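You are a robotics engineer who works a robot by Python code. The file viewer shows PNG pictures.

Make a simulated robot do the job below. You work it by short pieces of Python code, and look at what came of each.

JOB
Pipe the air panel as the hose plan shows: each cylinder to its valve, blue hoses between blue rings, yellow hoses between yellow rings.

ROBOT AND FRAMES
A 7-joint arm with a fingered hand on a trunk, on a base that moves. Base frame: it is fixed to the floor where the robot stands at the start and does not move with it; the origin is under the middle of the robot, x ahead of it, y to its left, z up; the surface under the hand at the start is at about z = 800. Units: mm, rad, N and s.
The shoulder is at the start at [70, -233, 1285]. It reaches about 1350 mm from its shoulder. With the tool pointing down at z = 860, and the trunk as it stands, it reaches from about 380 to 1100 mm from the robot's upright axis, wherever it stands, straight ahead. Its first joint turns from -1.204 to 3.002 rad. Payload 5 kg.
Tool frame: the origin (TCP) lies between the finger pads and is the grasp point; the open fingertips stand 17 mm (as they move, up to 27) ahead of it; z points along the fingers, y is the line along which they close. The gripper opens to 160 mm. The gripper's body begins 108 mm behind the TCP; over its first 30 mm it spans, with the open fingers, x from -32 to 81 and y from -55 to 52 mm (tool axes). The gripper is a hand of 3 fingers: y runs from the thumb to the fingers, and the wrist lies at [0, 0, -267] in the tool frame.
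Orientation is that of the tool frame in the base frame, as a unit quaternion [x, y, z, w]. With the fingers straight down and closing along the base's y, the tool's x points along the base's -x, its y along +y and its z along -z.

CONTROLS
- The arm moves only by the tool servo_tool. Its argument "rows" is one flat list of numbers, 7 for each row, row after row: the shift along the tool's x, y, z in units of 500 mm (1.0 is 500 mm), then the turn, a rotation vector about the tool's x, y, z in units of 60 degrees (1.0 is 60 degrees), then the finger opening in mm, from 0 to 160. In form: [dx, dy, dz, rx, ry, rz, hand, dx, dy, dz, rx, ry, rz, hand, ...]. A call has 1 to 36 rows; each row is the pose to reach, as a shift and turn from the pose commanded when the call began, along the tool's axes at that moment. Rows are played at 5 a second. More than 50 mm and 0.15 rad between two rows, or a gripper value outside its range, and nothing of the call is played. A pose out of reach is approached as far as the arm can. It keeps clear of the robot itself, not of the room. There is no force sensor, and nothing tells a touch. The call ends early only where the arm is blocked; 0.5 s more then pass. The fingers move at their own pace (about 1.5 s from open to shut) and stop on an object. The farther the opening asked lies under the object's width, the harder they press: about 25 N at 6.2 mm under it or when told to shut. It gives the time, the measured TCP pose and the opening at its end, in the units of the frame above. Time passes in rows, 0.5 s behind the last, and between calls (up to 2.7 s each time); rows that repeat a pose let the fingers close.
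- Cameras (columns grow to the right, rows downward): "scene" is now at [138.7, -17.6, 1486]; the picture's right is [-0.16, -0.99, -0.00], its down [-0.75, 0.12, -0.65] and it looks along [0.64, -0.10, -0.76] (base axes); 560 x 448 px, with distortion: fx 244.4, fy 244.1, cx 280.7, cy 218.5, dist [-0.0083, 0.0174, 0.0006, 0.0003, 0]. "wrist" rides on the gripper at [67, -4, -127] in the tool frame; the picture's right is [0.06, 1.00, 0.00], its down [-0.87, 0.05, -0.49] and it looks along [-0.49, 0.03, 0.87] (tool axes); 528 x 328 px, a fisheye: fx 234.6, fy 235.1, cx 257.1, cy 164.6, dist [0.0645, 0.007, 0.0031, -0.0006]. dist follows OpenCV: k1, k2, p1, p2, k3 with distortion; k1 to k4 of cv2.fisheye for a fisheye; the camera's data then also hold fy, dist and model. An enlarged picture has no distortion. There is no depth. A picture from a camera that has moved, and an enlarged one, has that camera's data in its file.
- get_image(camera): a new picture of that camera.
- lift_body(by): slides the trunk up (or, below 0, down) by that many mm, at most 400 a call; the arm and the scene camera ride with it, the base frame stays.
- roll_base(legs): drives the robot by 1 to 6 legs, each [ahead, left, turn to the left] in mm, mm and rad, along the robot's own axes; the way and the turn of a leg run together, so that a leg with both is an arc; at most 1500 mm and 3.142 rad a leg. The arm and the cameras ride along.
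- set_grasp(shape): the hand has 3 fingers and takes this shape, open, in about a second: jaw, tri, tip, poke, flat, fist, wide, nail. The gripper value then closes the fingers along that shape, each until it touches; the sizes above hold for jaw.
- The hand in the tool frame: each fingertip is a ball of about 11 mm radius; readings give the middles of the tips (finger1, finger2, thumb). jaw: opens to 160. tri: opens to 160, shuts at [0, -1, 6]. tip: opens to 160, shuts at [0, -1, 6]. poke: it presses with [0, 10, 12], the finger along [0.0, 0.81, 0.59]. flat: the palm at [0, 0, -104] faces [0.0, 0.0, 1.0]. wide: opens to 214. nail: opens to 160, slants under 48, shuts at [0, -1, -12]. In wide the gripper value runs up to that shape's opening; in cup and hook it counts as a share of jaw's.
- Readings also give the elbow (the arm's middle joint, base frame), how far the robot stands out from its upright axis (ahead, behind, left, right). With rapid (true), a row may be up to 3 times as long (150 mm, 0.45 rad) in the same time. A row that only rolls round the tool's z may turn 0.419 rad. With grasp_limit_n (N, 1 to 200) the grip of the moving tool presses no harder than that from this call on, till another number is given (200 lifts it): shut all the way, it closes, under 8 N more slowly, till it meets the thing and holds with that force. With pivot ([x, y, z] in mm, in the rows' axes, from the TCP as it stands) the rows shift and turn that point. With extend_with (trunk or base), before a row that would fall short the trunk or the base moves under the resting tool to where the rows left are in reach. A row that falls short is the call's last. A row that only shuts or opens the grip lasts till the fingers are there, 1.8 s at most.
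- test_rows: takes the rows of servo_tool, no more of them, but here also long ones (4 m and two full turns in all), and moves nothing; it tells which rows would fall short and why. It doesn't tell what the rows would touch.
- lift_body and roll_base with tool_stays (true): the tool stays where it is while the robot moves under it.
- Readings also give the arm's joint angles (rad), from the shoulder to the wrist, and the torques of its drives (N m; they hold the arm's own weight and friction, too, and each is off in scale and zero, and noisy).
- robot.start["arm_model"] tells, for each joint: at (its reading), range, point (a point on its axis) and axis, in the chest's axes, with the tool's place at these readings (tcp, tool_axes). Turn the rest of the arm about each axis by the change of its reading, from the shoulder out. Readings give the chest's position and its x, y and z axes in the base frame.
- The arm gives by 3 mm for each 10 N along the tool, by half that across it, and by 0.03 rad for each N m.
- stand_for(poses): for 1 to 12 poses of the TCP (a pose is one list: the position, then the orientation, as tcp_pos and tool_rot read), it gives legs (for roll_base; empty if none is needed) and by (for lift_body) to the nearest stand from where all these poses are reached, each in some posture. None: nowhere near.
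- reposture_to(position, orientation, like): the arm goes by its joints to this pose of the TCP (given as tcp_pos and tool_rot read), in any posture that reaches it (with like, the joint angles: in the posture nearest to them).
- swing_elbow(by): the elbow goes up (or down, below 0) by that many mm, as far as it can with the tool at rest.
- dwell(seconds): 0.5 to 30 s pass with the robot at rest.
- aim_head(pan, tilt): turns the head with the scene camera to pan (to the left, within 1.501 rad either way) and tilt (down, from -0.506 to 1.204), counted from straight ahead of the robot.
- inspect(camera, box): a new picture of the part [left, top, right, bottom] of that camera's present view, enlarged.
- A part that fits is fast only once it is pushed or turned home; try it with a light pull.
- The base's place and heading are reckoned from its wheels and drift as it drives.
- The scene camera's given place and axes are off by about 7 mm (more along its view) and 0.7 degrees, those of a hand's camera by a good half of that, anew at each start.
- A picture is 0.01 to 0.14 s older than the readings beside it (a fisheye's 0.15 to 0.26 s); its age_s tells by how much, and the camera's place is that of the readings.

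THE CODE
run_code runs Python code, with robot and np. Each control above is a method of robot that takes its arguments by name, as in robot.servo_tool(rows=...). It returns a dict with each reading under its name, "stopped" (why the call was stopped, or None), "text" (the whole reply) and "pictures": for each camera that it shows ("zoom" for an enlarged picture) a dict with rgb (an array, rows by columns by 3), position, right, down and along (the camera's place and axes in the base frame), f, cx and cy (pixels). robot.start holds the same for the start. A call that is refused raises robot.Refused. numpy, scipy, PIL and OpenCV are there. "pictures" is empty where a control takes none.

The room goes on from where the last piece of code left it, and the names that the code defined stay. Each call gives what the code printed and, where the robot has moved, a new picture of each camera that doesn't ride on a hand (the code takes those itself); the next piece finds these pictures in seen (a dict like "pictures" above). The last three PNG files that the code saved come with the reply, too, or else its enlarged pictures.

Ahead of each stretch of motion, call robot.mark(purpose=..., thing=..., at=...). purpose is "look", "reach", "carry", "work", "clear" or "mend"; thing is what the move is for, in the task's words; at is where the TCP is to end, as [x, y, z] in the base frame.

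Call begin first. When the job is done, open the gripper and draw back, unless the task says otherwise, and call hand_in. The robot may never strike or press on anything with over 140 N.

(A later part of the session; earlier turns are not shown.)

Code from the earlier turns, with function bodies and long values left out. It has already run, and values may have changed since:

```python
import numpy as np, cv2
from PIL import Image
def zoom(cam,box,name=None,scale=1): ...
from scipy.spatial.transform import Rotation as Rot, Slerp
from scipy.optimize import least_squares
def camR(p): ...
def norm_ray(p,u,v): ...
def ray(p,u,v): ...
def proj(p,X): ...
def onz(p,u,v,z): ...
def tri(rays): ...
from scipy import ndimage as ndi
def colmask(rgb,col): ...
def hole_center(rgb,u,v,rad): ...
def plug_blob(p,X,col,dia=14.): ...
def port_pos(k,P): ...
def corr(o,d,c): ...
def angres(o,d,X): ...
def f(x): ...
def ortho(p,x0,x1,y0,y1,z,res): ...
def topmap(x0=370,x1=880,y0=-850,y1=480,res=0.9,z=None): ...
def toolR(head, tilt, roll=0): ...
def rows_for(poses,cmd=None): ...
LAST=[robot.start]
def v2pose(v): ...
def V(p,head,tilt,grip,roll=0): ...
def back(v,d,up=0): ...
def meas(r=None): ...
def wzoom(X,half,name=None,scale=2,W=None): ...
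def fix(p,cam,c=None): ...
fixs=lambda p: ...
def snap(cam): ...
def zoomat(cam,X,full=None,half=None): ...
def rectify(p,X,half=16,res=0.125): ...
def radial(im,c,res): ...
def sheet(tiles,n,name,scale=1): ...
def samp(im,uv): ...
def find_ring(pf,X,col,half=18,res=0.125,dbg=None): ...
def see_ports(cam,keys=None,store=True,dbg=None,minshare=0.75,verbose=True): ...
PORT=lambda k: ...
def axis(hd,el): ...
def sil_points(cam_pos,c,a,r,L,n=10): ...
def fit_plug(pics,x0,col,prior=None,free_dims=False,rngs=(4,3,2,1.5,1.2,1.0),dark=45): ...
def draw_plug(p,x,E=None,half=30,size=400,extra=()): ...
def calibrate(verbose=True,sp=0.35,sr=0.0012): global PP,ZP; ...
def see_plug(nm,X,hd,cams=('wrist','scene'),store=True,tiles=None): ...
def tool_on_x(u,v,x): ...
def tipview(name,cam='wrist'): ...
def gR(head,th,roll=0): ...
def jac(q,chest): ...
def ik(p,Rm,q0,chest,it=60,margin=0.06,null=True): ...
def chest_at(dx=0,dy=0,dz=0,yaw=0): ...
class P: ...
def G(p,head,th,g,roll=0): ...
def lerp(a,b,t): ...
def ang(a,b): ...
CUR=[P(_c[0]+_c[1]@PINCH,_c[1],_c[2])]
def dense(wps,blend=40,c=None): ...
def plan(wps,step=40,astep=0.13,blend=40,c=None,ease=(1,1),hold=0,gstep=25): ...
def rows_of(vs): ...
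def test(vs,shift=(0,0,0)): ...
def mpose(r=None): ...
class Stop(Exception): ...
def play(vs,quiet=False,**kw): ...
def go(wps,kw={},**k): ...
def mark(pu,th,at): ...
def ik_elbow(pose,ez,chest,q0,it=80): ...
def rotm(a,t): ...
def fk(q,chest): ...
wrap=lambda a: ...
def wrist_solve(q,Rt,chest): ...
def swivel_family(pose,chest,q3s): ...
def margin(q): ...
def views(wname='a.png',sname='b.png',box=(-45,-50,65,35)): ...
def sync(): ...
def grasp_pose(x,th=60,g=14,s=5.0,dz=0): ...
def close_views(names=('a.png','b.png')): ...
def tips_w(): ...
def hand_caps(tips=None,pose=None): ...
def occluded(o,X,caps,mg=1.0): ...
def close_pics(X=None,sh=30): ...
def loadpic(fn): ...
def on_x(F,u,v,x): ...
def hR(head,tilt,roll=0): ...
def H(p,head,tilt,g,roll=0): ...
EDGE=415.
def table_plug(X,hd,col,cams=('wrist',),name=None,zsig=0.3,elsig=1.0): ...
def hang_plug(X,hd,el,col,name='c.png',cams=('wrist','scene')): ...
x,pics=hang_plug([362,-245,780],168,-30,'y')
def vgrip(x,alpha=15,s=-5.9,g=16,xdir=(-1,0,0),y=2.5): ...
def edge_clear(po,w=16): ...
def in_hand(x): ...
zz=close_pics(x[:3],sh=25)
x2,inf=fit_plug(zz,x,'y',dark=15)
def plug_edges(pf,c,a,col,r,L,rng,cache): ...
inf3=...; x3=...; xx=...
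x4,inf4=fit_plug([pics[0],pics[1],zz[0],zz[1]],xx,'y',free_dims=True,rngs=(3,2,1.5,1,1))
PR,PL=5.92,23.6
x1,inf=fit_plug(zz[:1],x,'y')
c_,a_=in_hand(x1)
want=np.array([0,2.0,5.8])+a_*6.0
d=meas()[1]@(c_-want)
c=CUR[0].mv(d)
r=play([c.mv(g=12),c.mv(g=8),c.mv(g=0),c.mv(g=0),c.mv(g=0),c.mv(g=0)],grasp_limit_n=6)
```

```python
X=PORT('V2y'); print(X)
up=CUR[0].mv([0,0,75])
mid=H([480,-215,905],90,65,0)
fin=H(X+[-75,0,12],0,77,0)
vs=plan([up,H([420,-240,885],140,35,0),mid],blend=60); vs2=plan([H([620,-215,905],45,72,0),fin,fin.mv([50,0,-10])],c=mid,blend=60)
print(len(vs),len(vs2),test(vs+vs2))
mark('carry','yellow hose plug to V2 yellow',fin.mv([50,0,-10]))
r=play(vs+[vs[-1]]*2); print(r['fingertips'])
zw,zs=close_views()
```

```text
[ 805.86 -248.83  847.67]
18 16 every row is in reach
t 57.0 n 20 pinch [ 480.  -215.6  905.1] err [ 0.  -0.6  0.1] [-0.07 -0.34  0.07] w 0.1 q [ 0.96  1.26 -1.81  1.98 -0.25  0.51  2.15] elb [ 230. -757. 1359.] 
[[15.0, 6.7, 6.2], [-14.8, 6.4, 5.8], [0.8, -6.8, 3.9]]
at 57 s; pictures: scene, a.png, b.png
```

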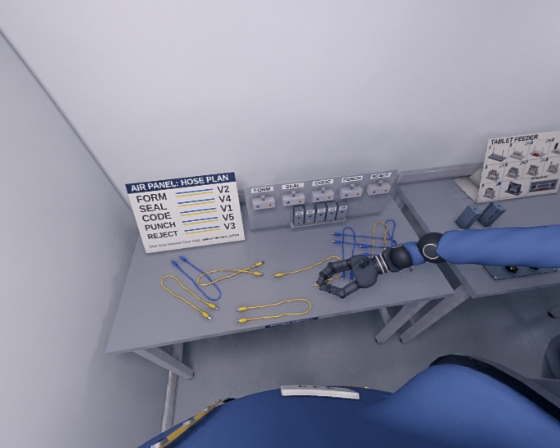

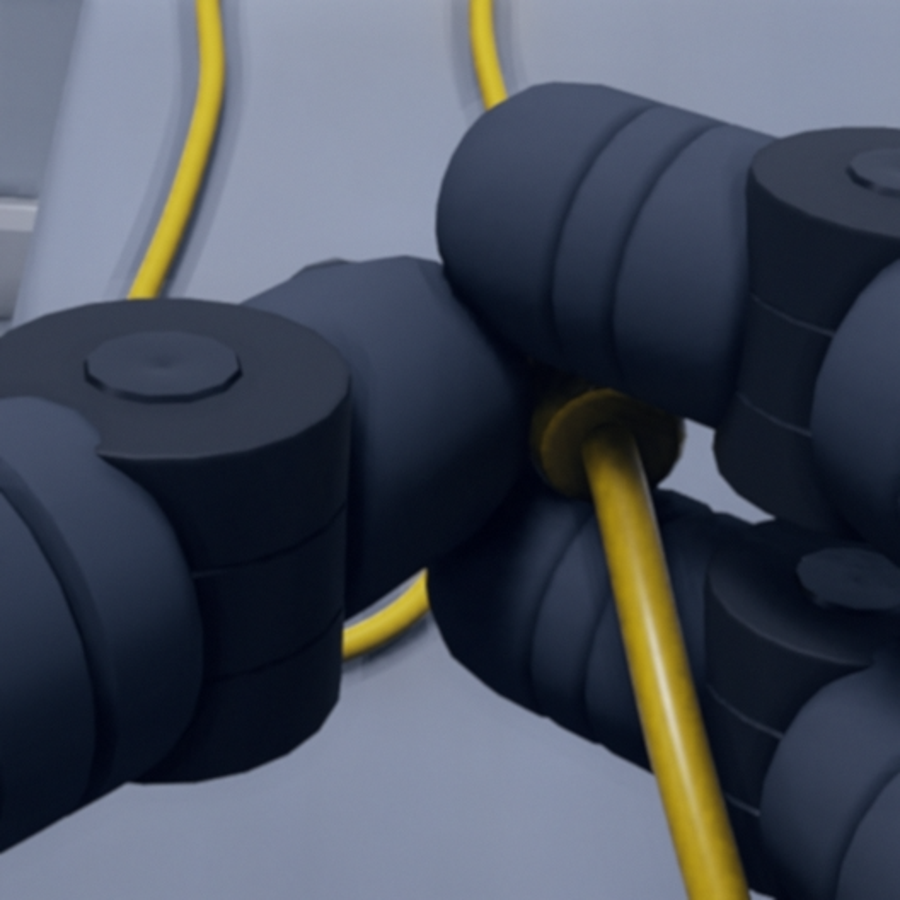

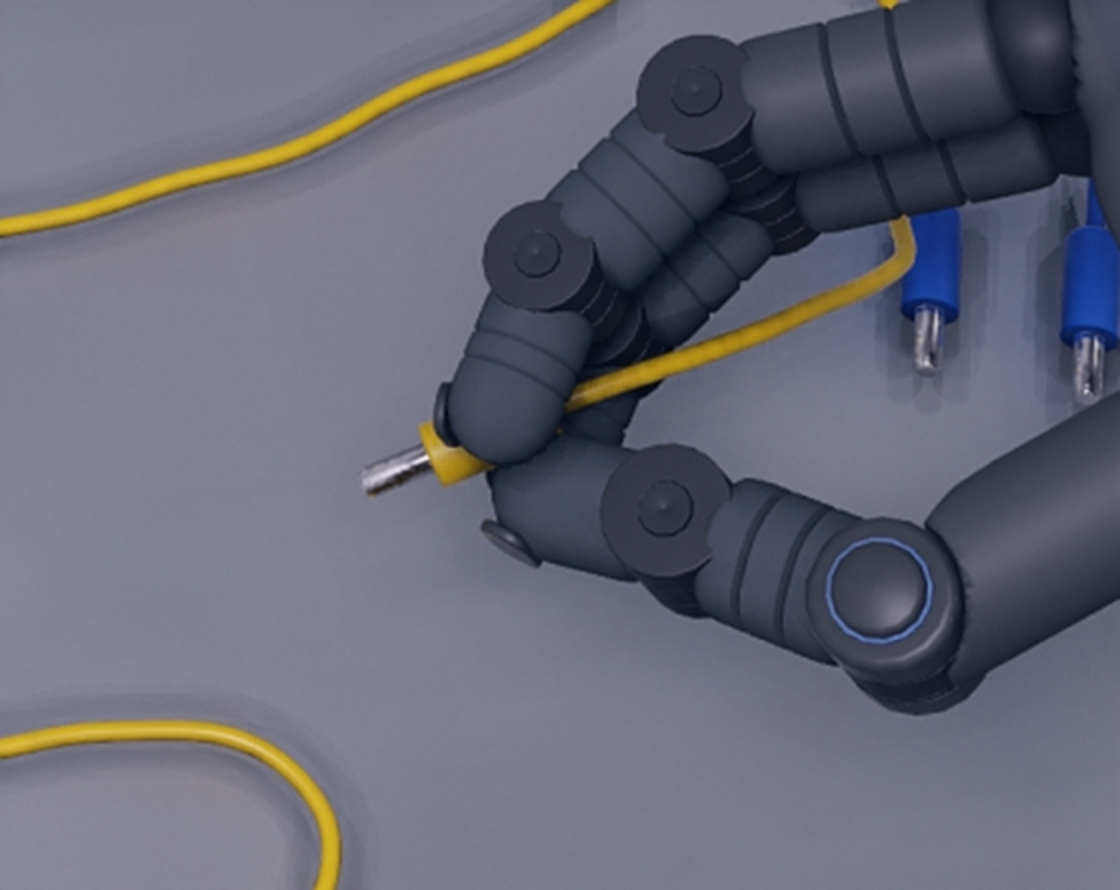

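```python
def from_hand(c,a):
    p,Rm=meas(); C=p+Rm@np.array(c,float); A=Rm@(np.array(a,float)/np.linalg.norm(a))
    return np.r_[C,np.degrees(np.arctan2(A[1],A[0])),np.degrees(np.arcsin(A[2]))]
zz=close_pics(sh=22)
for yaw in(-15,):
    x0=from_hand([0,8,11],[0.05,np.sin(np.radians(yaw)),1])
    xh,inf=fit_plug(zz,x0,'y',rngs=(3,2,1.5,1,1)); print(xh,inf['n'],inf['rms'],inf['sd']); in_hand(xh)
sheet([draw_plug(p,xh,E,size=700,half=28) for p,E in zip(zz,inf['E'])],2,'c.png')
```

```text
[ 487.34 -202.2   905.41   92.66  -25.66] [0, 20] 0.505796304721736 [ 4.56  2.15 10.15  1.37  1.93]
in hand: centre [ 5.91  7.36 12.02] alpha -0.6 yaw -2.5 tip [ 5.64  6.25 37.79]
at 59 s; pictures: c.png
```

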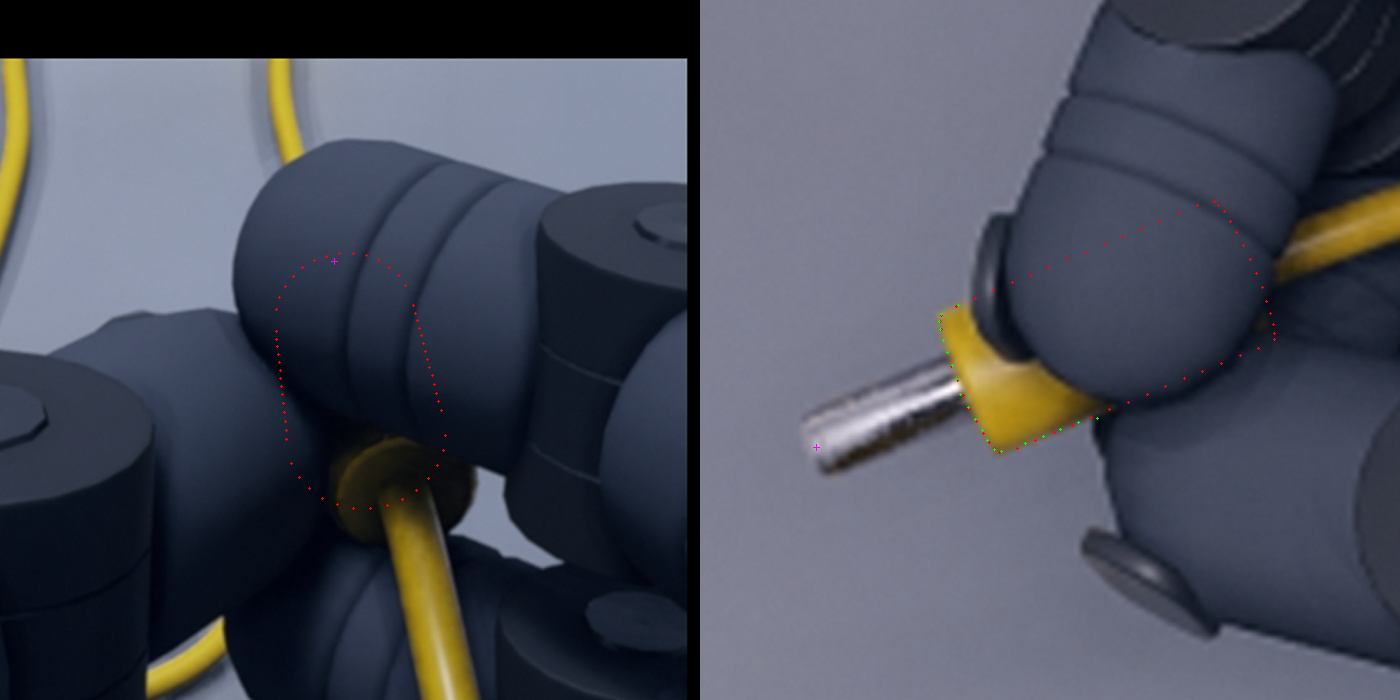

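```python
PIN=14.5
def occluded(o,X,caps,mg=1.0):
    X=np.atleast_2d(X); D=X-o; Ln=np.linalg.norm(D,axis=1); D=D/Ln[:,None]; occ=np.zeros(len(X),bool)
    for a,b,r in caps:
        for t in np.linspace(0,1,9):
            c=a+(b-a)*t-o; s=D@c; d=np.linalg.norm(c-D*s[:,None],axis=1)
            occ|=(d<r+mg)&(s-np.sqrt(np.clip(r*r-d*d,0,None))<Ln-1.5)&(s>0)
    return occ
def h2ca(h):
    a=np.array([np.tan(np.radians(h[3])),np.tan(np.radians(h[4])),1]); a/=np.linalg.norm(a)
    return np.array([h[0],h[1],5.8])+a*h[2],a    # axis crosses the ball plane at (h0,h1); body centre h2 ahead of it
def shift_pic(p,s):
    q=dict(p); Rm=camR(p); q['position']=p['position']+Rm[:,0]*s[0]+Rm[:,1]*s[1]; return q
def fit_hand(views,h0,col='y',sig=(0.35,1.2,4,4,10),pts=(),rngs=(2.5,2,1.5,1,1),ssig=1.2,verbose=True):
    """views: list of (pic, tcp, R, is_scene); pts: (view index, distance along the axis from the body centre, u, v)"""
    h=np.r_[h0,np.zeros(2*len(views))]; caches=[{} for _ in views]; hp=np.array(h0,float)
    def parts(h):
        c,a=h2ca(h); return [(shift_pic(v[0],h[5+2*i:7+2*i]),v[1]+v[2]@c,v[2]@a) for i,v in enumerate(views)]
    for rg in rngs:
        E=[plug_edges(p,C,A,col,PR,PL,rg,ca) for (p,C,A),ca in zip(parts(h),caches)]
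        def f(h):
            r=[(h[:5]-hp)/sig]; pa=parts(h)
            for i,((p,C,A),(q,N,ok,s)) in enumerate(zip(pa,E)):
                r.append((((proj(p,sil_points(p['position'],C,A,PR,PL))-q)*N).sum(1)/(0.3*s))[ok])
                r.append(h[5+2*i:7+2*i]/(ssig if views[i][3] else 0.25))
            for i,d,u,v in pts:
                p,C,A=pa[i]; r.append((proj(p,C+A*d)-[u,v])/(0.2*E[i][3]))
            return np.concatenate(r)
        so=least_squares(f,h,loss='soft_l1',f_scale=1.5); h=so.x
    cov=np.linalg.inv(so.jac.T@so.jac); c,a=h2ca(h)
    if verbose: print('h',h,'sd',np.sqrt(np.diag(cov))[:5],'n',[int(e[2].sum()) for e in E],'rms %.2f'%np.sqrt(np.mean(so.fun**2)),'tip',c+a*(PL/2+PIN))
    tiles=[]
    for (p,C,A),e in zip(parts(h),E):
        q=dict(p); g=p['rgb'].astype(float); q['rgb']=(255*(g/255)**0.7).astype(np.uint8)
        tiles.append(draw_plug(q,np.r_[C,np.degrees(np.arctan2(A[1],A[0])),np.degrees(np.arcsin(A[2]))],e,size=480,half=26))
    return h,tiles
def hand_views(sh=22):
    p,Rm=meas(); zz=close_pics(p+Rm@[0,6,18],sh=sh); return [(zz[0],p,Rm,False),(zz[1],p,Rm,True)]
V1=hand_views()
h,tiles=fit_hand(V1,[0.1,9.7,6,0,-3]); sheet(tiles,2,'c.png',1.3)
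```

```text
h [ 0.2  11.5   8.29  0.72 -3.67 -0.1   0.07 -0.81 -0.74] sd [0.34 0.32 1.01 2.42 1.64] n [5, 20] rms 0.47 tip [ 0.63  9.29 40.32]
at 59 s; pictures: c.png
```

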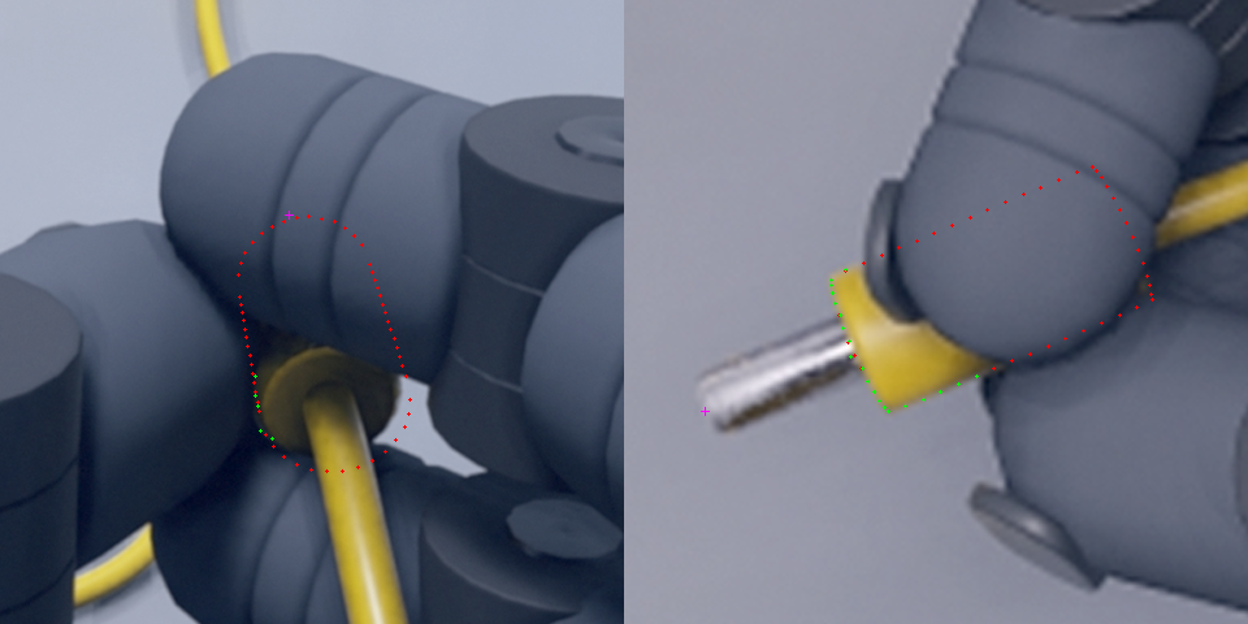

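```python
def ins_pose(h,X,gap,pitch=4.,yaw=None,roll=0,g=0):
    c,a=h2ca(h); tip=c+a*(PL/2+PIN)
    Rm=hR(h[4] if yaw is None else yaw,90-pitch,roll)
    return P(np.array(X)-[gap,0,0]-Rm@tip,Rm,g)
sync()
pi_=ins_pose(h,PORT('V2y'),20); print(pi_.p,pi_.R@h2ca(h)[1])
vs=plan([H([600,-205,900],45,74,0),pi_.mv([-45,0,12]),pi_],blend=60,hold=2); print(test(vs+[pi_.mv([35,0,0])]))
r=play(vs); print(r['fingertips'])
views(box=(-40,-35,40,30))
```

```text
[ 746.27 -236.99  849.86] [ 1.    0.   -0.06]
every row is in reach
t 62.9 n 18 pinch [ 724.8 -234.6  854. ] err [-21.47   2.39   4.14] [0.39 0.28 0.74] w 0.1 q [ 0.31  0.71 -1.38  1.74  1.22 -0.39  2.14] elb [ 215. -571. 1059.] stopped in row 17: the arm was blocked; the commanded pose is now the measured one
t: 62.9
tcp_pos: [724.8, -234.6, 854.0]
tool_rot: [0.733, -0.021, 0.68, 0.015]
gripper_width: 0.1
shape: jaw
fingertips: [[14.7, 6.1, 4.9], [-14.5, 5.9, 5.0], [-0.2, -7.3, 2.7]]
joint angles: [0.312, 0.71, -1.377, 1.744, 1.218, -0.389, 2.142]
joint torques: [19.52, 11.83, 15.64, 7.8, 1.43, 1.6, -0.13]
elbow: [214.6, -571.0, 1058.7]
joints allow a turn about the tool's z of: [0.873, -5.236]
trunk travel left (down, up): [-875.0, 65.0]
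robot x, y, heading: [-2.2, -0.0, 0.003]
stands out: [747.0, 280.0, 280.0, 665.0]
chest position: [2.4, -6.0, 1484.7]
chest axes: [[1.0, 0.0002, -0.0016], [-0.0002, 1.0, 0.0036], [0.0016, -0.0036, 1.0]]
head pan, tilt: [-0.155, 0.857]
stopped in row 17: the arm was blocked; the commanded pose is now the measured one
Traceback (most recent call last):
  File "code46", line 9, in <module>
    r=play(vs); print(r['fingertips'])
  File "code19", line 51, in play
    print(r['text']); raise Stop()
                      ^^^^^^^^^^^^
Stop
at 63 s; pictures: scene
```

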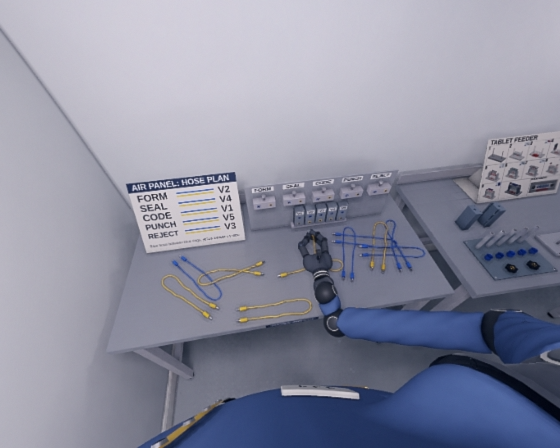

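```python
sync()
views(box=(-60,-30,90,115))
zoom('scene',[400,250,560,400],'c.png',1.6)
print([ (np.round(v.p), round(np.degrees(np.arccos(-v.R[2,2])))) for v in vs[-8:]])
```

```text
[(array([ 657., -223.,  879.]), 81), (array([ 671., -228.,  873.]), 83), (array([ 687., -232.,  867.]), 84), (array([ 711., -236.,  859.]), 86), (array([ 735., -237.,  853.]), 86), (array([ 746., -237.,  850.]), 86), (array([ 746., -237.,  850.]), 86), (array([ 746., -237.,  850.]), 86)]
at 63 s; pictures: a.png, b.png, c.png
```

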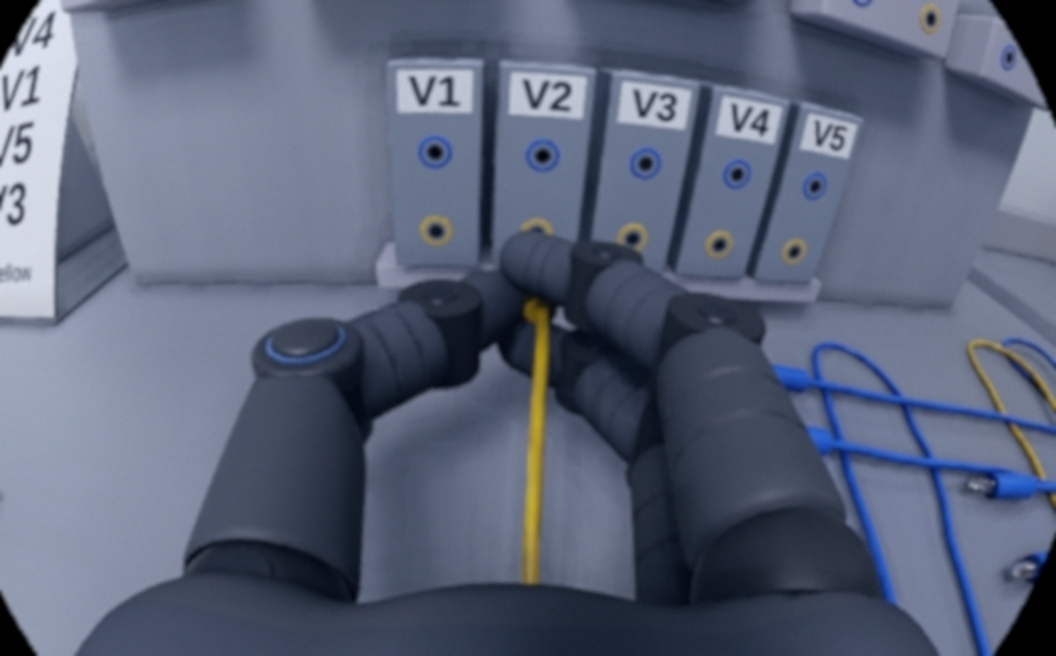

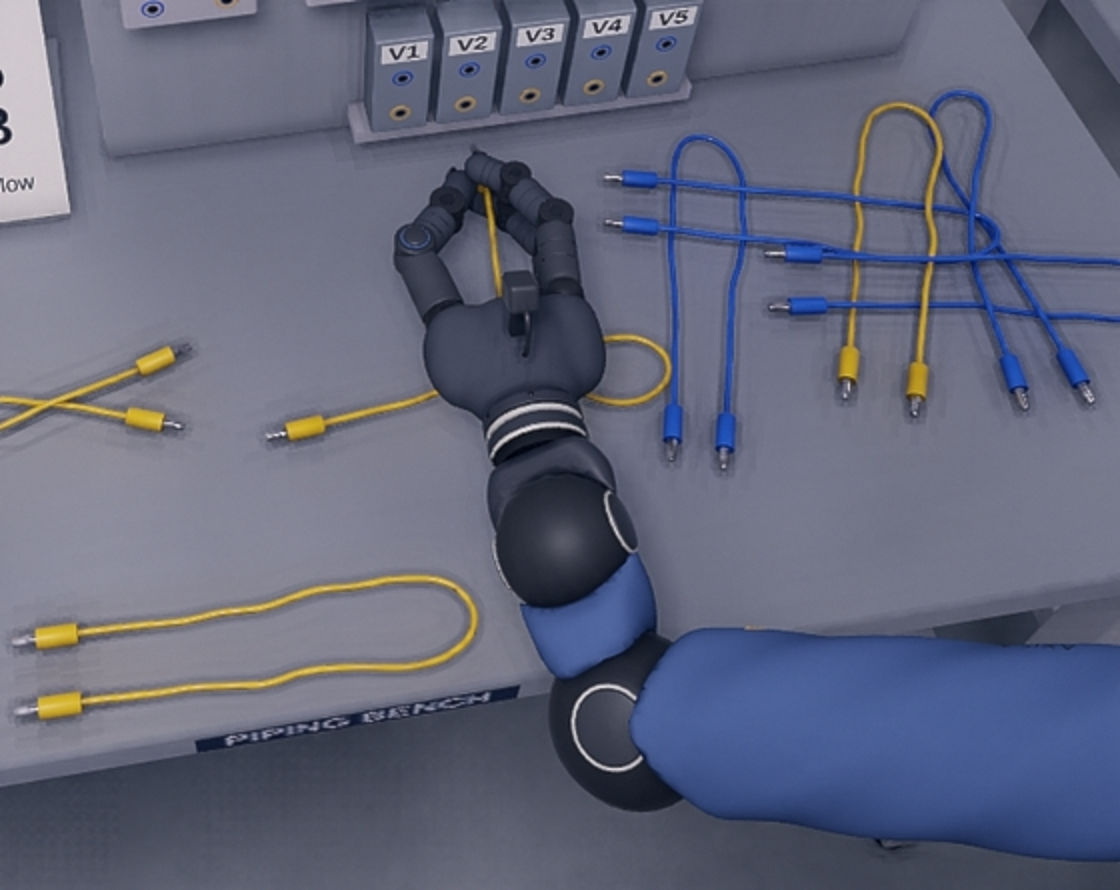

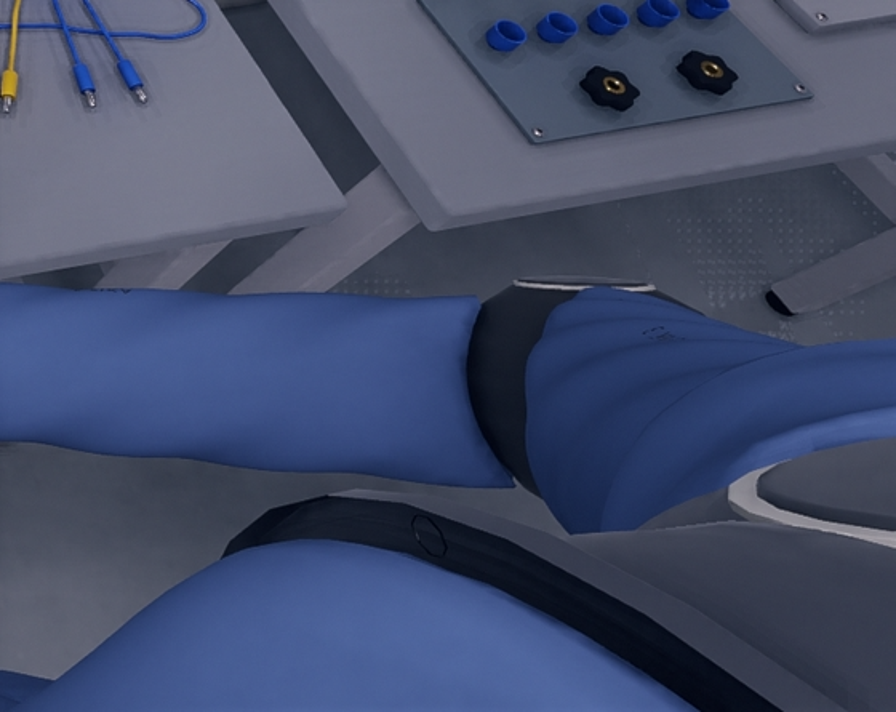

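```python
def chest_now():
    r=LAST[0]; return (np.array(r['chest position']),np.array(r['chest axes']).T)
q=np.array(LAST[0]['joint angles']); p,Rm,pts,axs=fk(q,chest_now()); print(p-meas()[0]); print(pts)
zs=fixs(zoom('scene',[270,290,400,360])); im=cv2.resize(zs['rgb'],None,fx=2,fy=2)
off=meas()[0]-p
for i,r_ in((4,50),(5,42)):
    X=pts[i]+off; v=X-zs['position']; e1=np.cross(v,[0,0,1]);e1/=np.linalg.norm(e1);e2=np.cross(v,e1);e2/=np.linalg.norm(e2)
    for a in np.linspace(0,6.28,60):
        u=proj(zs,X+r_*(e1*np.cos(a)+e2*np.sin(a)))*2; cv2.circle(im,(int(u[0]),int(u[1])),1,(255,0,0),-1)
Image.fromarray(im).save('a.png')
for ez in(1000,1060,1120,1180,1240,1300):
    qq=q.copy(); po=ins_pose(h,PORT('V2y'),-14)
    for i in range(80):
        pp,RR,pts,axs=fk(qq,chest_now()); J=np.vstack([np.cross(axs,pp-pts).T,axs.T*300]); Je=np.cross(axs,pts[3]-pts)[:,2]*(np.arange(7)<3)
        e=np.r_[po.tcp-pp,Rot.from_matrix(po.R@RR.T).as_rotvec()*300,ez-pts[3,2]]; ne=np.linalg.norm(e)
        if ne<0.5: break
        if ne>40: e*=40/ne
        J=np.vstack([J,Je]); qq=qq+J.T@np.linalg.solve(J@J.T+25*np.eye(7),e)
    print(ez,round(ne,1),qq,'elbow',pts[3].round(),'j5',pts[4].round(),'j6',pts[5].round())
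```

```text
[-2.7   2.03  3.79]
[[  66.83 -147.19 1485.39]
 [  66.87 -235.19 1485.34]
 [ 106.4  -344.94 1363.81]
 [ 213.14 -572.92 1059.54]
 [ 366.34 -233.57  852.9 ]
 [ 456.31 -218.98  876.75]
 [ 511.1  -221.76  872.86]]
1000 0.0 [ 0.1   0.56 -0.9   1.67  0.88 -0.25  2.06] elbow [ 141. -510. 1000.] j5 [ 422. -225.  855.] j6 [ 515. -220.  869.]
1060 0.4 [ 0.38  0.68 -1.37  1.64  1.15 -0.42  2.22] elbow [ 246. -558. 1060.] j5 [ 425. -237.  844.] j6 [ 515. -220.  869.]
1120 0.1 [ 0.68  0.67 -1.84  1.6   1.39 -0.61  2.34] elbow [ 349. -557. 1120.] j5 [ 433. -252.  835.] j6 [ 515. -220.  869.]
1180 0.0 [ 0.95  0.55 -2.34  1.55  1.67 -0.87  2.43] elbow [ 454. -506. 1180.] j5 [ 447. -270.  826.] j6 [ 515. -220.  869.]
1240 95.0 [ 1.2  -0.01 -3.25  1.38  2.57 -1.53  2.26] elbow [ 577. -192. 1252.] j5 [ 570. -272.  834.] j6 [ 574. -223.  915.]
1300 88.0 [ 1.32 -0.23 -3.2   1.54  4.38 -1.18  0.36] elbow [ 552.   -4. 1317.] j5 [ 528. -129.  911.] j6 [ 574. -209.  933.]
at 63 s; pictures: a.png
```

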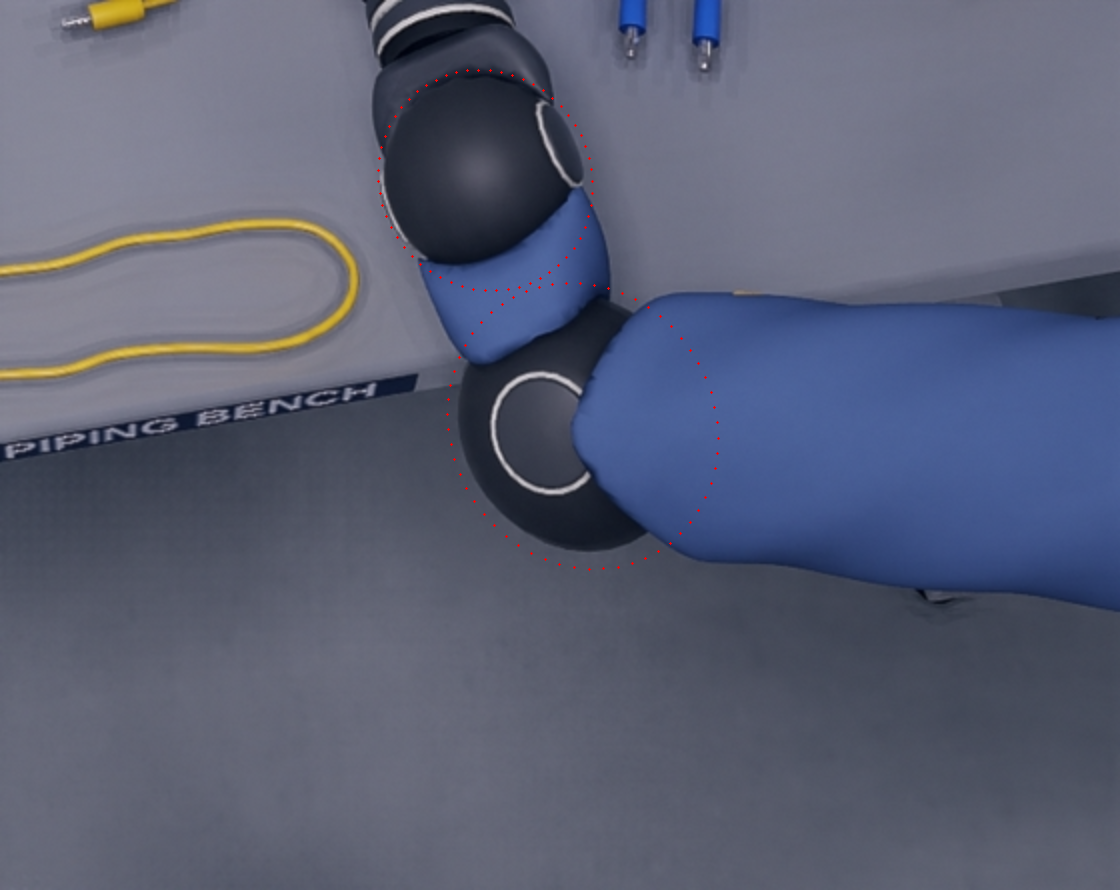

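```python
def trace_family(po,chest,q0,n=14,dq3=0.2):
    """solutions for fixed values of joint 3"""
    out={}
    def solve(q,q3):
        q=q.copy(); q[2]=q3; idx=[0,1,3,4,5,6]
        for i in range(40):
            pp,RR,pts,axs=fk(q,chest); J=np.vstack([np.cross(axs,pp-pts).T,axs.T*300])[:,idx]
            e=np.r_[po.tcp-pp,Rot.from_matrix(po.R@RR.T).as_rotvec()*300]; ne=np.linalg.norm(e)
            if ne<1: return q,pts
            if ne>150: e*=150/ne
            q[idx]+=np.linalg.solve(J.T@J+100*np.eye(6),J.T@e)
        return None,None
    q=np.array(q0,float); k0=int(round(q[2]/dq3))
    for rg in(range(k0,3),range(k0-1,-13,-1)):
        qq=np.array(q0,float)
        for k in rg:
            s,pts=solve(qq,k*dq3)
            if s is not None: qq=s; out[round(k*dq3,1)]=(s,pts)
    return dict(sorted(out.items()))
def tclear(pts):
    """clearance of wrist and forearm from the bench top"""
    best=1e9
    for a,b,r in((pts[4],pts[5],50),(pts[3],pts[4],55)):
        for t in np.linspace(0,1,12):
            c=a+(b-a)*t; best=min(best,np.hypot(max(0,EDGE-c[0]),max(0,c[2]-802.5))-r)
    return best
q0=np.array(LAST[0]['joint angles'])
for dx,dy,dz in((0,0,200),(0,0,0),(0,0,-150),(-150,0,200),(-150,0,0),(-150,0,-150),(0,200,200),(0,200,0),(-150,200,0),(-150,200,200)):
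    po=ins_pose(h,PORT('V2y'),-14,pitch=5)
    F=trace_family(po,chest_at(dx-6,dy,dz),q0)
    print(dx,dy,dz,' '.join('[%.1f c%d m%.1f e%d]'%(k,tclear(p),margin(s),p[3,2]) for k,(s,p) in F.items() if margin(s)>0 and int(round(k*10))%4==0))
```

```text
0 0 200 [-2.0 c-20 m0.0 e1141] [-1.6 c-13 m0.2 e1089] [-1.2 c-5 m0.4 e1037] [-0.8 c3 m0.7 e985] [-0.4 c13 m0.7 e939] [0.0 c18 m0.4 e923] [0.4 c16 m0.0 e953]
0 0 0 [-1.6 c-35 m0.1 e971] [-1.2 c-30 m0.3 e902] [-0.8 c-26 m0.4 e826] [-0.4 c-22 m0.4 e751] [0.0 c-18 m0.3 e722]
0 0 -150 [-1.6 c-52 m0.0 e886] [-1.2 c-51 m0.2 e803] [-0.8 c-55 m0.2 e709] [-0.4 c-55 m0.2 e609] [0.0 c-51 m0.2 e572]
-150 0 200 [-2.4 c4 m0.1 e1236] [-2.0 c-4 m0.3 e1174] [-1.6 c-5 m0.4 e1112] [-1.2 c-2 m0.6 e1049] [-0.8 c4 m0.8 e989] [-0.4 c13 m0.6 e941] [0.0 c19 m0.4 e924] [0.4 c17 m0.1 e950]
-150 0 0 [-2.4 c-13 m0.2 e1176] [-2.0 c-21 m0.3 e1091] [-1.6 c-24 m0.5 e1008] [-1.2 c-25 m0.6 e926] [-0.8 c-23 m0.7 e839] [-0.4 c-19 m0.7 e759] [0.0 c-16 m0.3 e728]
-150 0 -150 [-2.4 c-7 m0.2 e1142] [-2.0 c-23 m0.4 e1037] [-1.6 c-32 m0.5 e942] [-1.2 c-38 m0.5 e847] [-0.8 c-48 m0.5 e742] [-0.4 c-51 m0.5 e636] [0.0 c-46 m0.3 e593]
0 200 200 [-2.4 c0 m0.0 e1250] [-2.0 c1 m0.2 e1215] [-1.6 c4 m0.4 e1177] [-1.2 c6 m0.5 e1134] [-0.8 c11 m0.7 e1082] [-0.4 c17 m0.8 e1018] [0.0 c21 m0.7 e953] [0.4 c19 m0.4 e920]
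0 200 0 [-2.4 c-10 m0.2 e1181] [-2.0 c-9 m0.3 e1135] [-1.6 c-9 m0.4 e1094] [-1.2 c-9 m0.5 e1049] [-0.8 c-8 m0.5 e992] [-0.4 c-8 m0.5 e906] [0.0 c-8 m0.5 e790] [0.4 c-16 m0.4 e720]
-150 200 0 [-2.4 c10 m0.0 e1208] [-2.0 c4 m0.2 e1145] [-1.6 c0 m0.3 e1086] [-1.2 c-2 m0.4 e1024] [-0.8 c-4 m0.6 e950] [-0.4 c-6 m0.8 e858] [0.0 c-8 m0.7 e765] [0.4 c-17 m0.4 e734]
-150 200 200 [-2.0 c12 m0.1 e1220] [-1.6 c9 m0.2 e1170] [-1.2 c10 m0.4 e1117] [-0.8 c14 m0.6 e1058] [-0.4 c19 m0.8 e996] [0.0 c21 m0.7 e945] [0.4 c18 m0.4 e930]
at 63 s; pictures: none, as the robot has not moved
```

```python
mark('mend','arm posture for V2 yellow',CUR[0])
r=robot.lift_body(by=50,tool_stays=True); LAST[0]=r; print(r['t'],r['stopped'],r['tcp_pos'],r['joint angles'],r['elbow'])
r=robot.swing_elbow(by=-130); LAST[0]=r; print(r['text'])
def arm_pts():
    q=np.array(LAST[0]['joint angles']); p,Rm,pts,axs=fk(q,chest_now()); return pts+(meas()[0]-p)
print(arm_pts()[3:6],tclear(arm_pts()))
```

```text
64.3 None [727.2, -234.8, 852.1] [0.298, 0.665, -1.386, 1.623, 1.21, -0.342, 2.211] [215.8, -552.6, 1089.9]
t: 67.3
tcp_pos: [728.1, -236.9, 853.6]
tool_rot: [0.732, -0.021, 0.68, 0.017]
gripper_width: 0.1
shape: jaw
fingertips: [[15.6, 6.2, 6.3], [-14.9, 7.0, 6.1], [0.0, -6.9, 4.4]]
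joint angles: [-0.255, 0.159, -0.232, 1.702, 0.311, 0.045, 1.705]
joint torques: [4.17, -2.25, 5.8, 17.13, -0.05, 2.01, -0.16]
elbow: [-35.6, -314.6, 988.8]
out of reach, approached as far as the arm can: row 1
trunk travel left (down, up): [-925.0, 15.0]
robot x, y, heading: [-2.1, -0.1, 0.003]
stands out: [749.0, 280.0, 280.0, 393.0]
chest position: [2.9, -4.1, 1535.5]
chest axes: [[1.0, 0.0, -0.0014], [0.0, 1.0, 0.0029], [0.0014, -0.0029, 1.0]]
head pan, tilt: [-0.155, 0.857]
[[ -32.62 -316.25  984.33]
 [ 368.94 -216.81  883.39]
 [ 462.35 -222.48  872.51]] 20.01286837537407
at 67 s; pictures: scene
```

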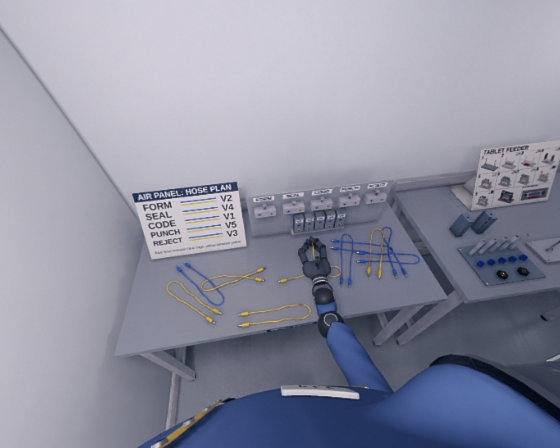

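```python
sync()
see_ports('wrist');see_ports('scene',verbose=False)
PXY=calibrate()
V2=hand_views()
h,tiles=fit_hand(V1+V2,[0.1,10.5,8,0,-3]); sheet(tiles,2,'c.png',1.2)
```

```text
w PUNCHy d [ 0.   -0.63  1.07] r 3.54 share 1.00 rms 0.05 ('ring', array([ 0.  , -0.33,  1.04]), np.float64(7.34), 1.0) dist 304
w REJECTb d [ 0.   -0.26  1.27] r 3.43 share 1.00 rms 0.03 ('ring', array([ 0.  , -0.02,  1.21]), np.float64(7.29), 0.83) dist 358
w V1b d [ 0.   -1.6   1.25] r 3.45 share 1.00 rms 0.04 ('ring', array([ 0.  , -1.62,  1.36]), np.float64(7.35), 1.0) dist 214
w V1y d [ 0.   -1.64  1.38] r 3.44 share 1.00 rms 0.05 ('ring', array([ 0.  , -1.65,  1.62]), np.float64(7.35), 1.0) dist 226
w V2b d [ 0.   -1.42  1.28] r 3.44 share 1.00 rms 0.05 ('ring', array([ 0.  , -1.38,  1.39]), np.float64(7.35), 1.0) dist 214
w V3b d [ 0.   -1.25  1.33] r 3.44 share 1.00 rms 0.05 ('ring', array([ 0.  , -1.13,  1.44]), np.float64(7.35), 1.0) dist 225
w V4b d [ 0.   -1.16  1.36] r 3.43 share 1.00 rms 0.05 ('ring', array([ 0.  , -0.98,  1.45]), np.float64(7.36), 1.0) dist 244
w V4y d [ 0.   -1.32  1.44] r 3.44 share 1.00 rms 0.05 ('ring', array([ 0.  , -1.1 ,  1.66]), np.float64(7.37), 1.0) dist 255
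w V5b d [ 0.   -1.1   1.39] r 3.41 share 1.00 rms 0.05 ('ring', array([ 0.  , -0.85,  1.47]), np.float64(7.35), 1.0) dist 271
w V5y d [ 0.   -1.13  1.55] r 3.41 share 1.00 rms 0.05 ('ring', array([ 0.  , -0.87,  1.74]), np.float64(7.36), 1.0) dist 280
cost 20.50643124067245 487
s [ 2.1328  6.3361  3.4851  0.0044 -0.0033  0.0127] [1.1283 1.34   1.5346 0.0015 0.0013 0.0012]
w [ 0.7675  1.2587 -9.6237 -0.0005 -0.     -0.0001] [0.3923 0.3534 0.5368 0.0011 0.001  0.0012]
PP [ 805.6306 -297.6933   -0.0041  986.8406  886.7556  848.6605   48.0638  120.1145   24.0431    0.0178] [0.4305 0.4593 0.0014 0.4163 0.401  0.421  0.0889 0.1976 0.0577 0.1689]
ZP 807.5094829964266 0.4577278088473705
('s', 9.8) [ 0.0351  0.0127  0.1101 -0.0002  0.0001  0.0002]
('s', 13.6) [-0.0191 -0.0054 -0.0491  0.0001 -0.0001 -0.0002]
('s', 18.8) [ 0.032   0.0083  0.0198  0.0001 -0.0001  0.    ]
('s', 67.3) [-0.0264 -0.0045 -0.064   0.     -0.     -0.0001]
('w', 0) [-0.1035 -0.0211  0.015   0.0006 -0.     -0.0006]
('w', 9.8) [ 0.2153  0.0339 -0.2247 -0.0013 -0.0001  0.0002]
('w', 18.8) [ 0.1603 -0.0521 -0.0057  0.0002  0.0005  0.0004]
('w', 67.3) [-0.2613  0.0634  0.1618  0.0004 -0.0004 -0.    ]
h [ 0.14 10.12  7.82  1.01 -3.43 -1.13  0.24 -0.05  0.28  1.01 -0.16  0.6  -1.02] sd [0.33 0.62 0.81 2.42 1.71] n [3, 20, 4, 4] rms 1.11 tip [ 0.75  8.08 39.86]
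at 67 s; pictures: c.png
```

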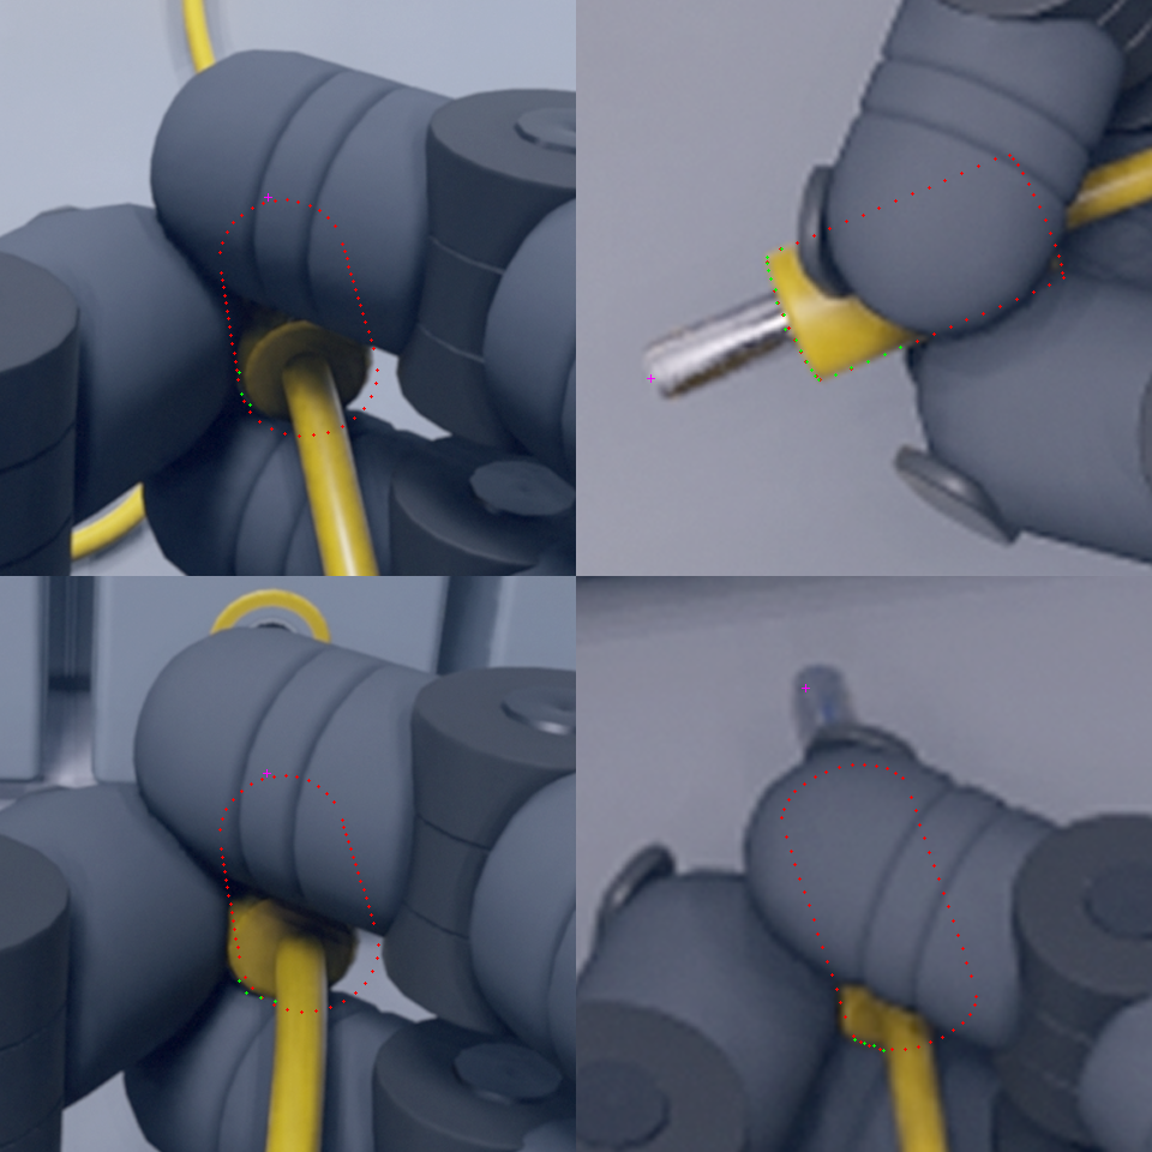

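```python
TM={}
def crop_tile(p,X,half,size=520,gam=0.7,key=None):
    s=p['f']/((X-p['position'])@camR(p)[:,2]); ctr=proj(p,X); k=size/(2*half*s)
    M=np.array([[k,0,size/2-k*ctr[0]],[0,k,size/2-k*ctr[1]]])
    im=cv2.warpAffine((255*(p['rgb']/255.)**gam).astype(np.uint8),M,(size,size),flags=cv2.INTER_CUBIC)
    if key: TM[key]=(p,M)
    return im,(lambda Y: (np.c_[np.atleast_2d(proj(p,Y)),np.ones(len(np.atleast_2d(Y)))]@M.T))
def dots(im,uv,col):
    for q in uv: cv2.circle(im,(int(round(q[0])),int(round(q[1]))),1,col,-1)
def circ(C,a,r,n=24):
    e1=np.cross(a,[0.1,0.2,1]);e1/=np.linalg.norm(e1);e2=np.cross(a,e1); t=np.linspace(0,2*np.pi,n,endpoint=False)
    return C+r*(np.cos(t)[:,None]*e1+np.sin(t)[:,None]*e2)
def pin_outline(p,C,A):
    return np.vstack([sil_points(p['position'],C+A*(PL/2+(PIN-1.2)/2),A,3.0,PIN-1.2,n=2)[:12],circ(C+A*(PL/2+PIN),A,2.1,14)])
def show_hand(h,port=None,name='c.png',soff=None):
    p,Rm=meas(); c,a=h2ca(h); C=p+Rm@c; A=Rm@a; rear=C-A*PL/2; tip=C+A*(PL/2+PIN)
    zw=fix(zoomat('wrist',rear,half=38),'wrist'); zs=fix(zoomat('scene',tip,half=22),'scene')
    if soff is not None: zs=shift_pic(zs,soff)
    i1,T=crop_tile(zw,rear,14,key='w',gam=0.6); dots(i1,T(circ(rear,A,5.3)),(255,0,0)); dots(i1,T(circ(rear,A,2,10)),(255,0,255))
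    i2,T=crop_tile(zs,tip-A*4,24,key='s'); dots(i2,T(pin_outline(zs,C,A)),(255,0,0)); dots(i2,T(circ(C+A*PL/2,A,PR)),(255,0,255))
    if port: dots(i2,T(circ(PORT(port),np.array([1.,0,0]),7.35,20)),(0,255,0))
    sheet([i1,i2],2,name)
    if port: print('tip - port',tip-PORT(port),'axis',A)
h=np.array([0.1,9.6,9.5,0,-2.])
po=ins_pose(h,PORT('V2y'),7,pitch=5)
mark('carry','yellow hose plug into V2 yellow',po.mv([21,0,0]))
r=go([po],step=14,hold=2); print(tclear(arm_pts()),arm_pts()[4])
show_hand(h,'V2y')
```

```text
t 68.6 n 6 pinch [ 755.3 -239.7  851.8] err [-2.42  0.14 -0.38] [0.   0.19 0.13] w 0.1 q [-0.21  0.17 -0.23  1.67  0.28  0.02  1.72] elb [  -9. -318.  988.] 
22.355010625145496 [ 395.99 -227.23  884.49]
tip - port [-9.41  0.23 -0.52] axis [ 1.    0.   -0.09]
at 69 s; pictures: scene, c.png
```

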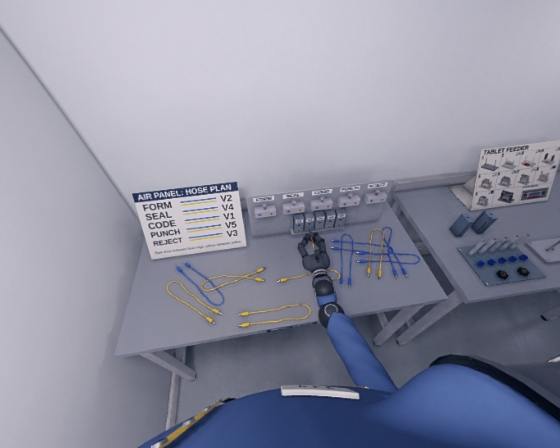

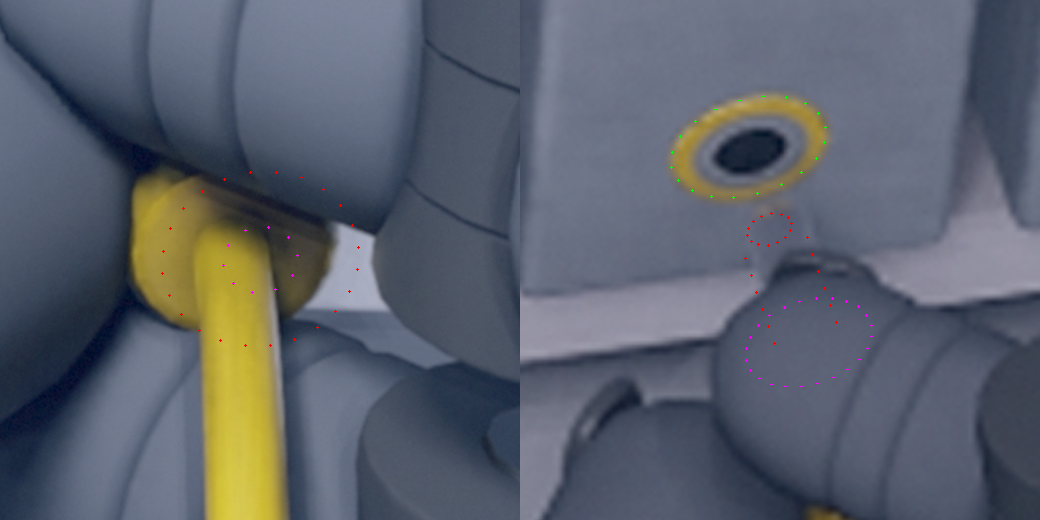

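```python
h=np.array([0.1,8.3,9.9,0,1.5])
c=CUR[0]
r=play([c.mv([4,0.6,0.3]),c.mv([8,0.6,0.3]),c.mv([11,0.6,0.2]),c.mv([14,0.6,0]),c.mv([14,0.6,0]),c.mv([14,0.6,0])]); print(r['fingertips'],r['joint torques'])
show_hand(h,'V2y')
```

```text
t 70.9 n 6 pinch [ 770.9 -237.5  851.6] err [-0.82  1.74 -0.58] [-0.    0.19 -0.03] w 0.1 q [-0.18  0.16 -0.23  1.65  0.27  0.01  1.72] elb [   3. -316.  983.] 
[[15.6, 6.2, 6.3], [-14.9, 7.0, 6.1], [0.0, -6.9, 4.4]] [7.06, -2.98, 6.15, 16.68, -0.12, 1.89, -0.07]
tip - port [ 6.54  1.41 -0.76] axis [ 0.99 -0.06 -0.09]
at 71 s; pictures: scene, c.png
```

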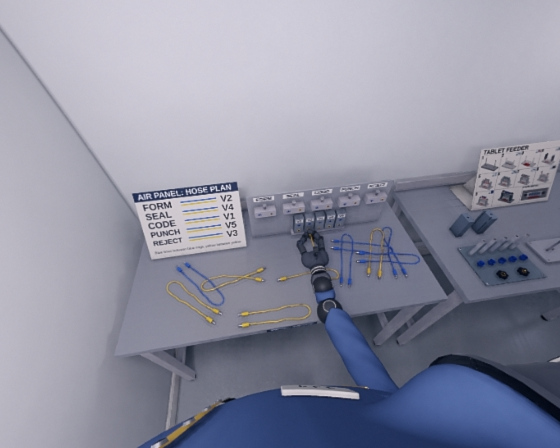

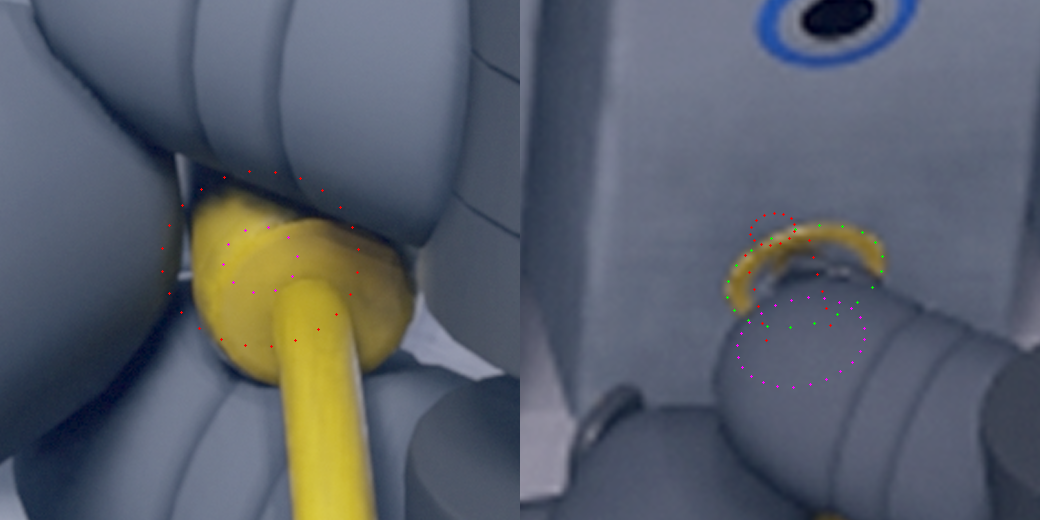

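```python
def tile_ray(key,u,v):
    p,M=TM[key]; uv=np.linalg.solve(M[:,:2],np.array([u,v])-M[:,2]); return ray(p,*uv)
def rear_from(u,v,x=0.1):
    o,d=tile_ray('w',u,v); p,Rm=meas(); o=Rm.T@(o-p); d=Rm.T@d; return o+d*(x-o[0])/d[0]
rr=rear_from(313,302); p,Rm=meas(); Rw=p+Rm@rr; print(rr,Rw-PORT('V2y'),'depth',Rw[0]+PL+PIN-PORT('V2y')[0])
see_ports('wrist',store=False,keys=['V1y','V2b','V1b','V3b','V4y'])
z=zoomat('scene',PORT('V2y'),half=14); Image.fromarray(z['rgb']).resize((900,715),Image.BICUBIC).save('a.png')
z=zoomat('wrist',Rw,half=50); Image.fromarray(z['rgb']).resize((800,800),Image.BICUBIC).save('b.png')
```

```text
[ 0.1  10.85 -0.6 ] [-35.9   1.3   3.1] depth 2.1994742735278123
w V1y d [0.   0.81 0.07] r 3.45 share 0.89 rms 0.05 ('ring', array([0.  , 0.78, 0.36]), np.float64(7.38), 0.79) dist 187
w V2b d [0.   0.75 0.31] r 3.46 share 1.00 rms 0.05 ('ring', array([0.  , 0.79, 0.43]), np.float64(7.4), 1.0) dist 171
w V1b d [0.   0.82 0.18] r 3.47 share 1.00 rms 0.05 ('ring', array([0.  , 0.78, 0.31]), np.float64(7.4), 1.0) dist 173
w V3b d [0.   0.69 0.4 ] r 3.47 share 1.00 rms 0.05 ('ring', array([0.  , 0.82, 0.53]), np.float64(7.4), 1.0) dist 183
w V4y d [0.   0.48 0.47] r 3.46 share 1.00 rms 0.05 ('ring', array([0.  , 0.73, 0.72]), np.float64(7.41), 1.0) dist 218
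at 75 s; pictures: a.png, b.png
```

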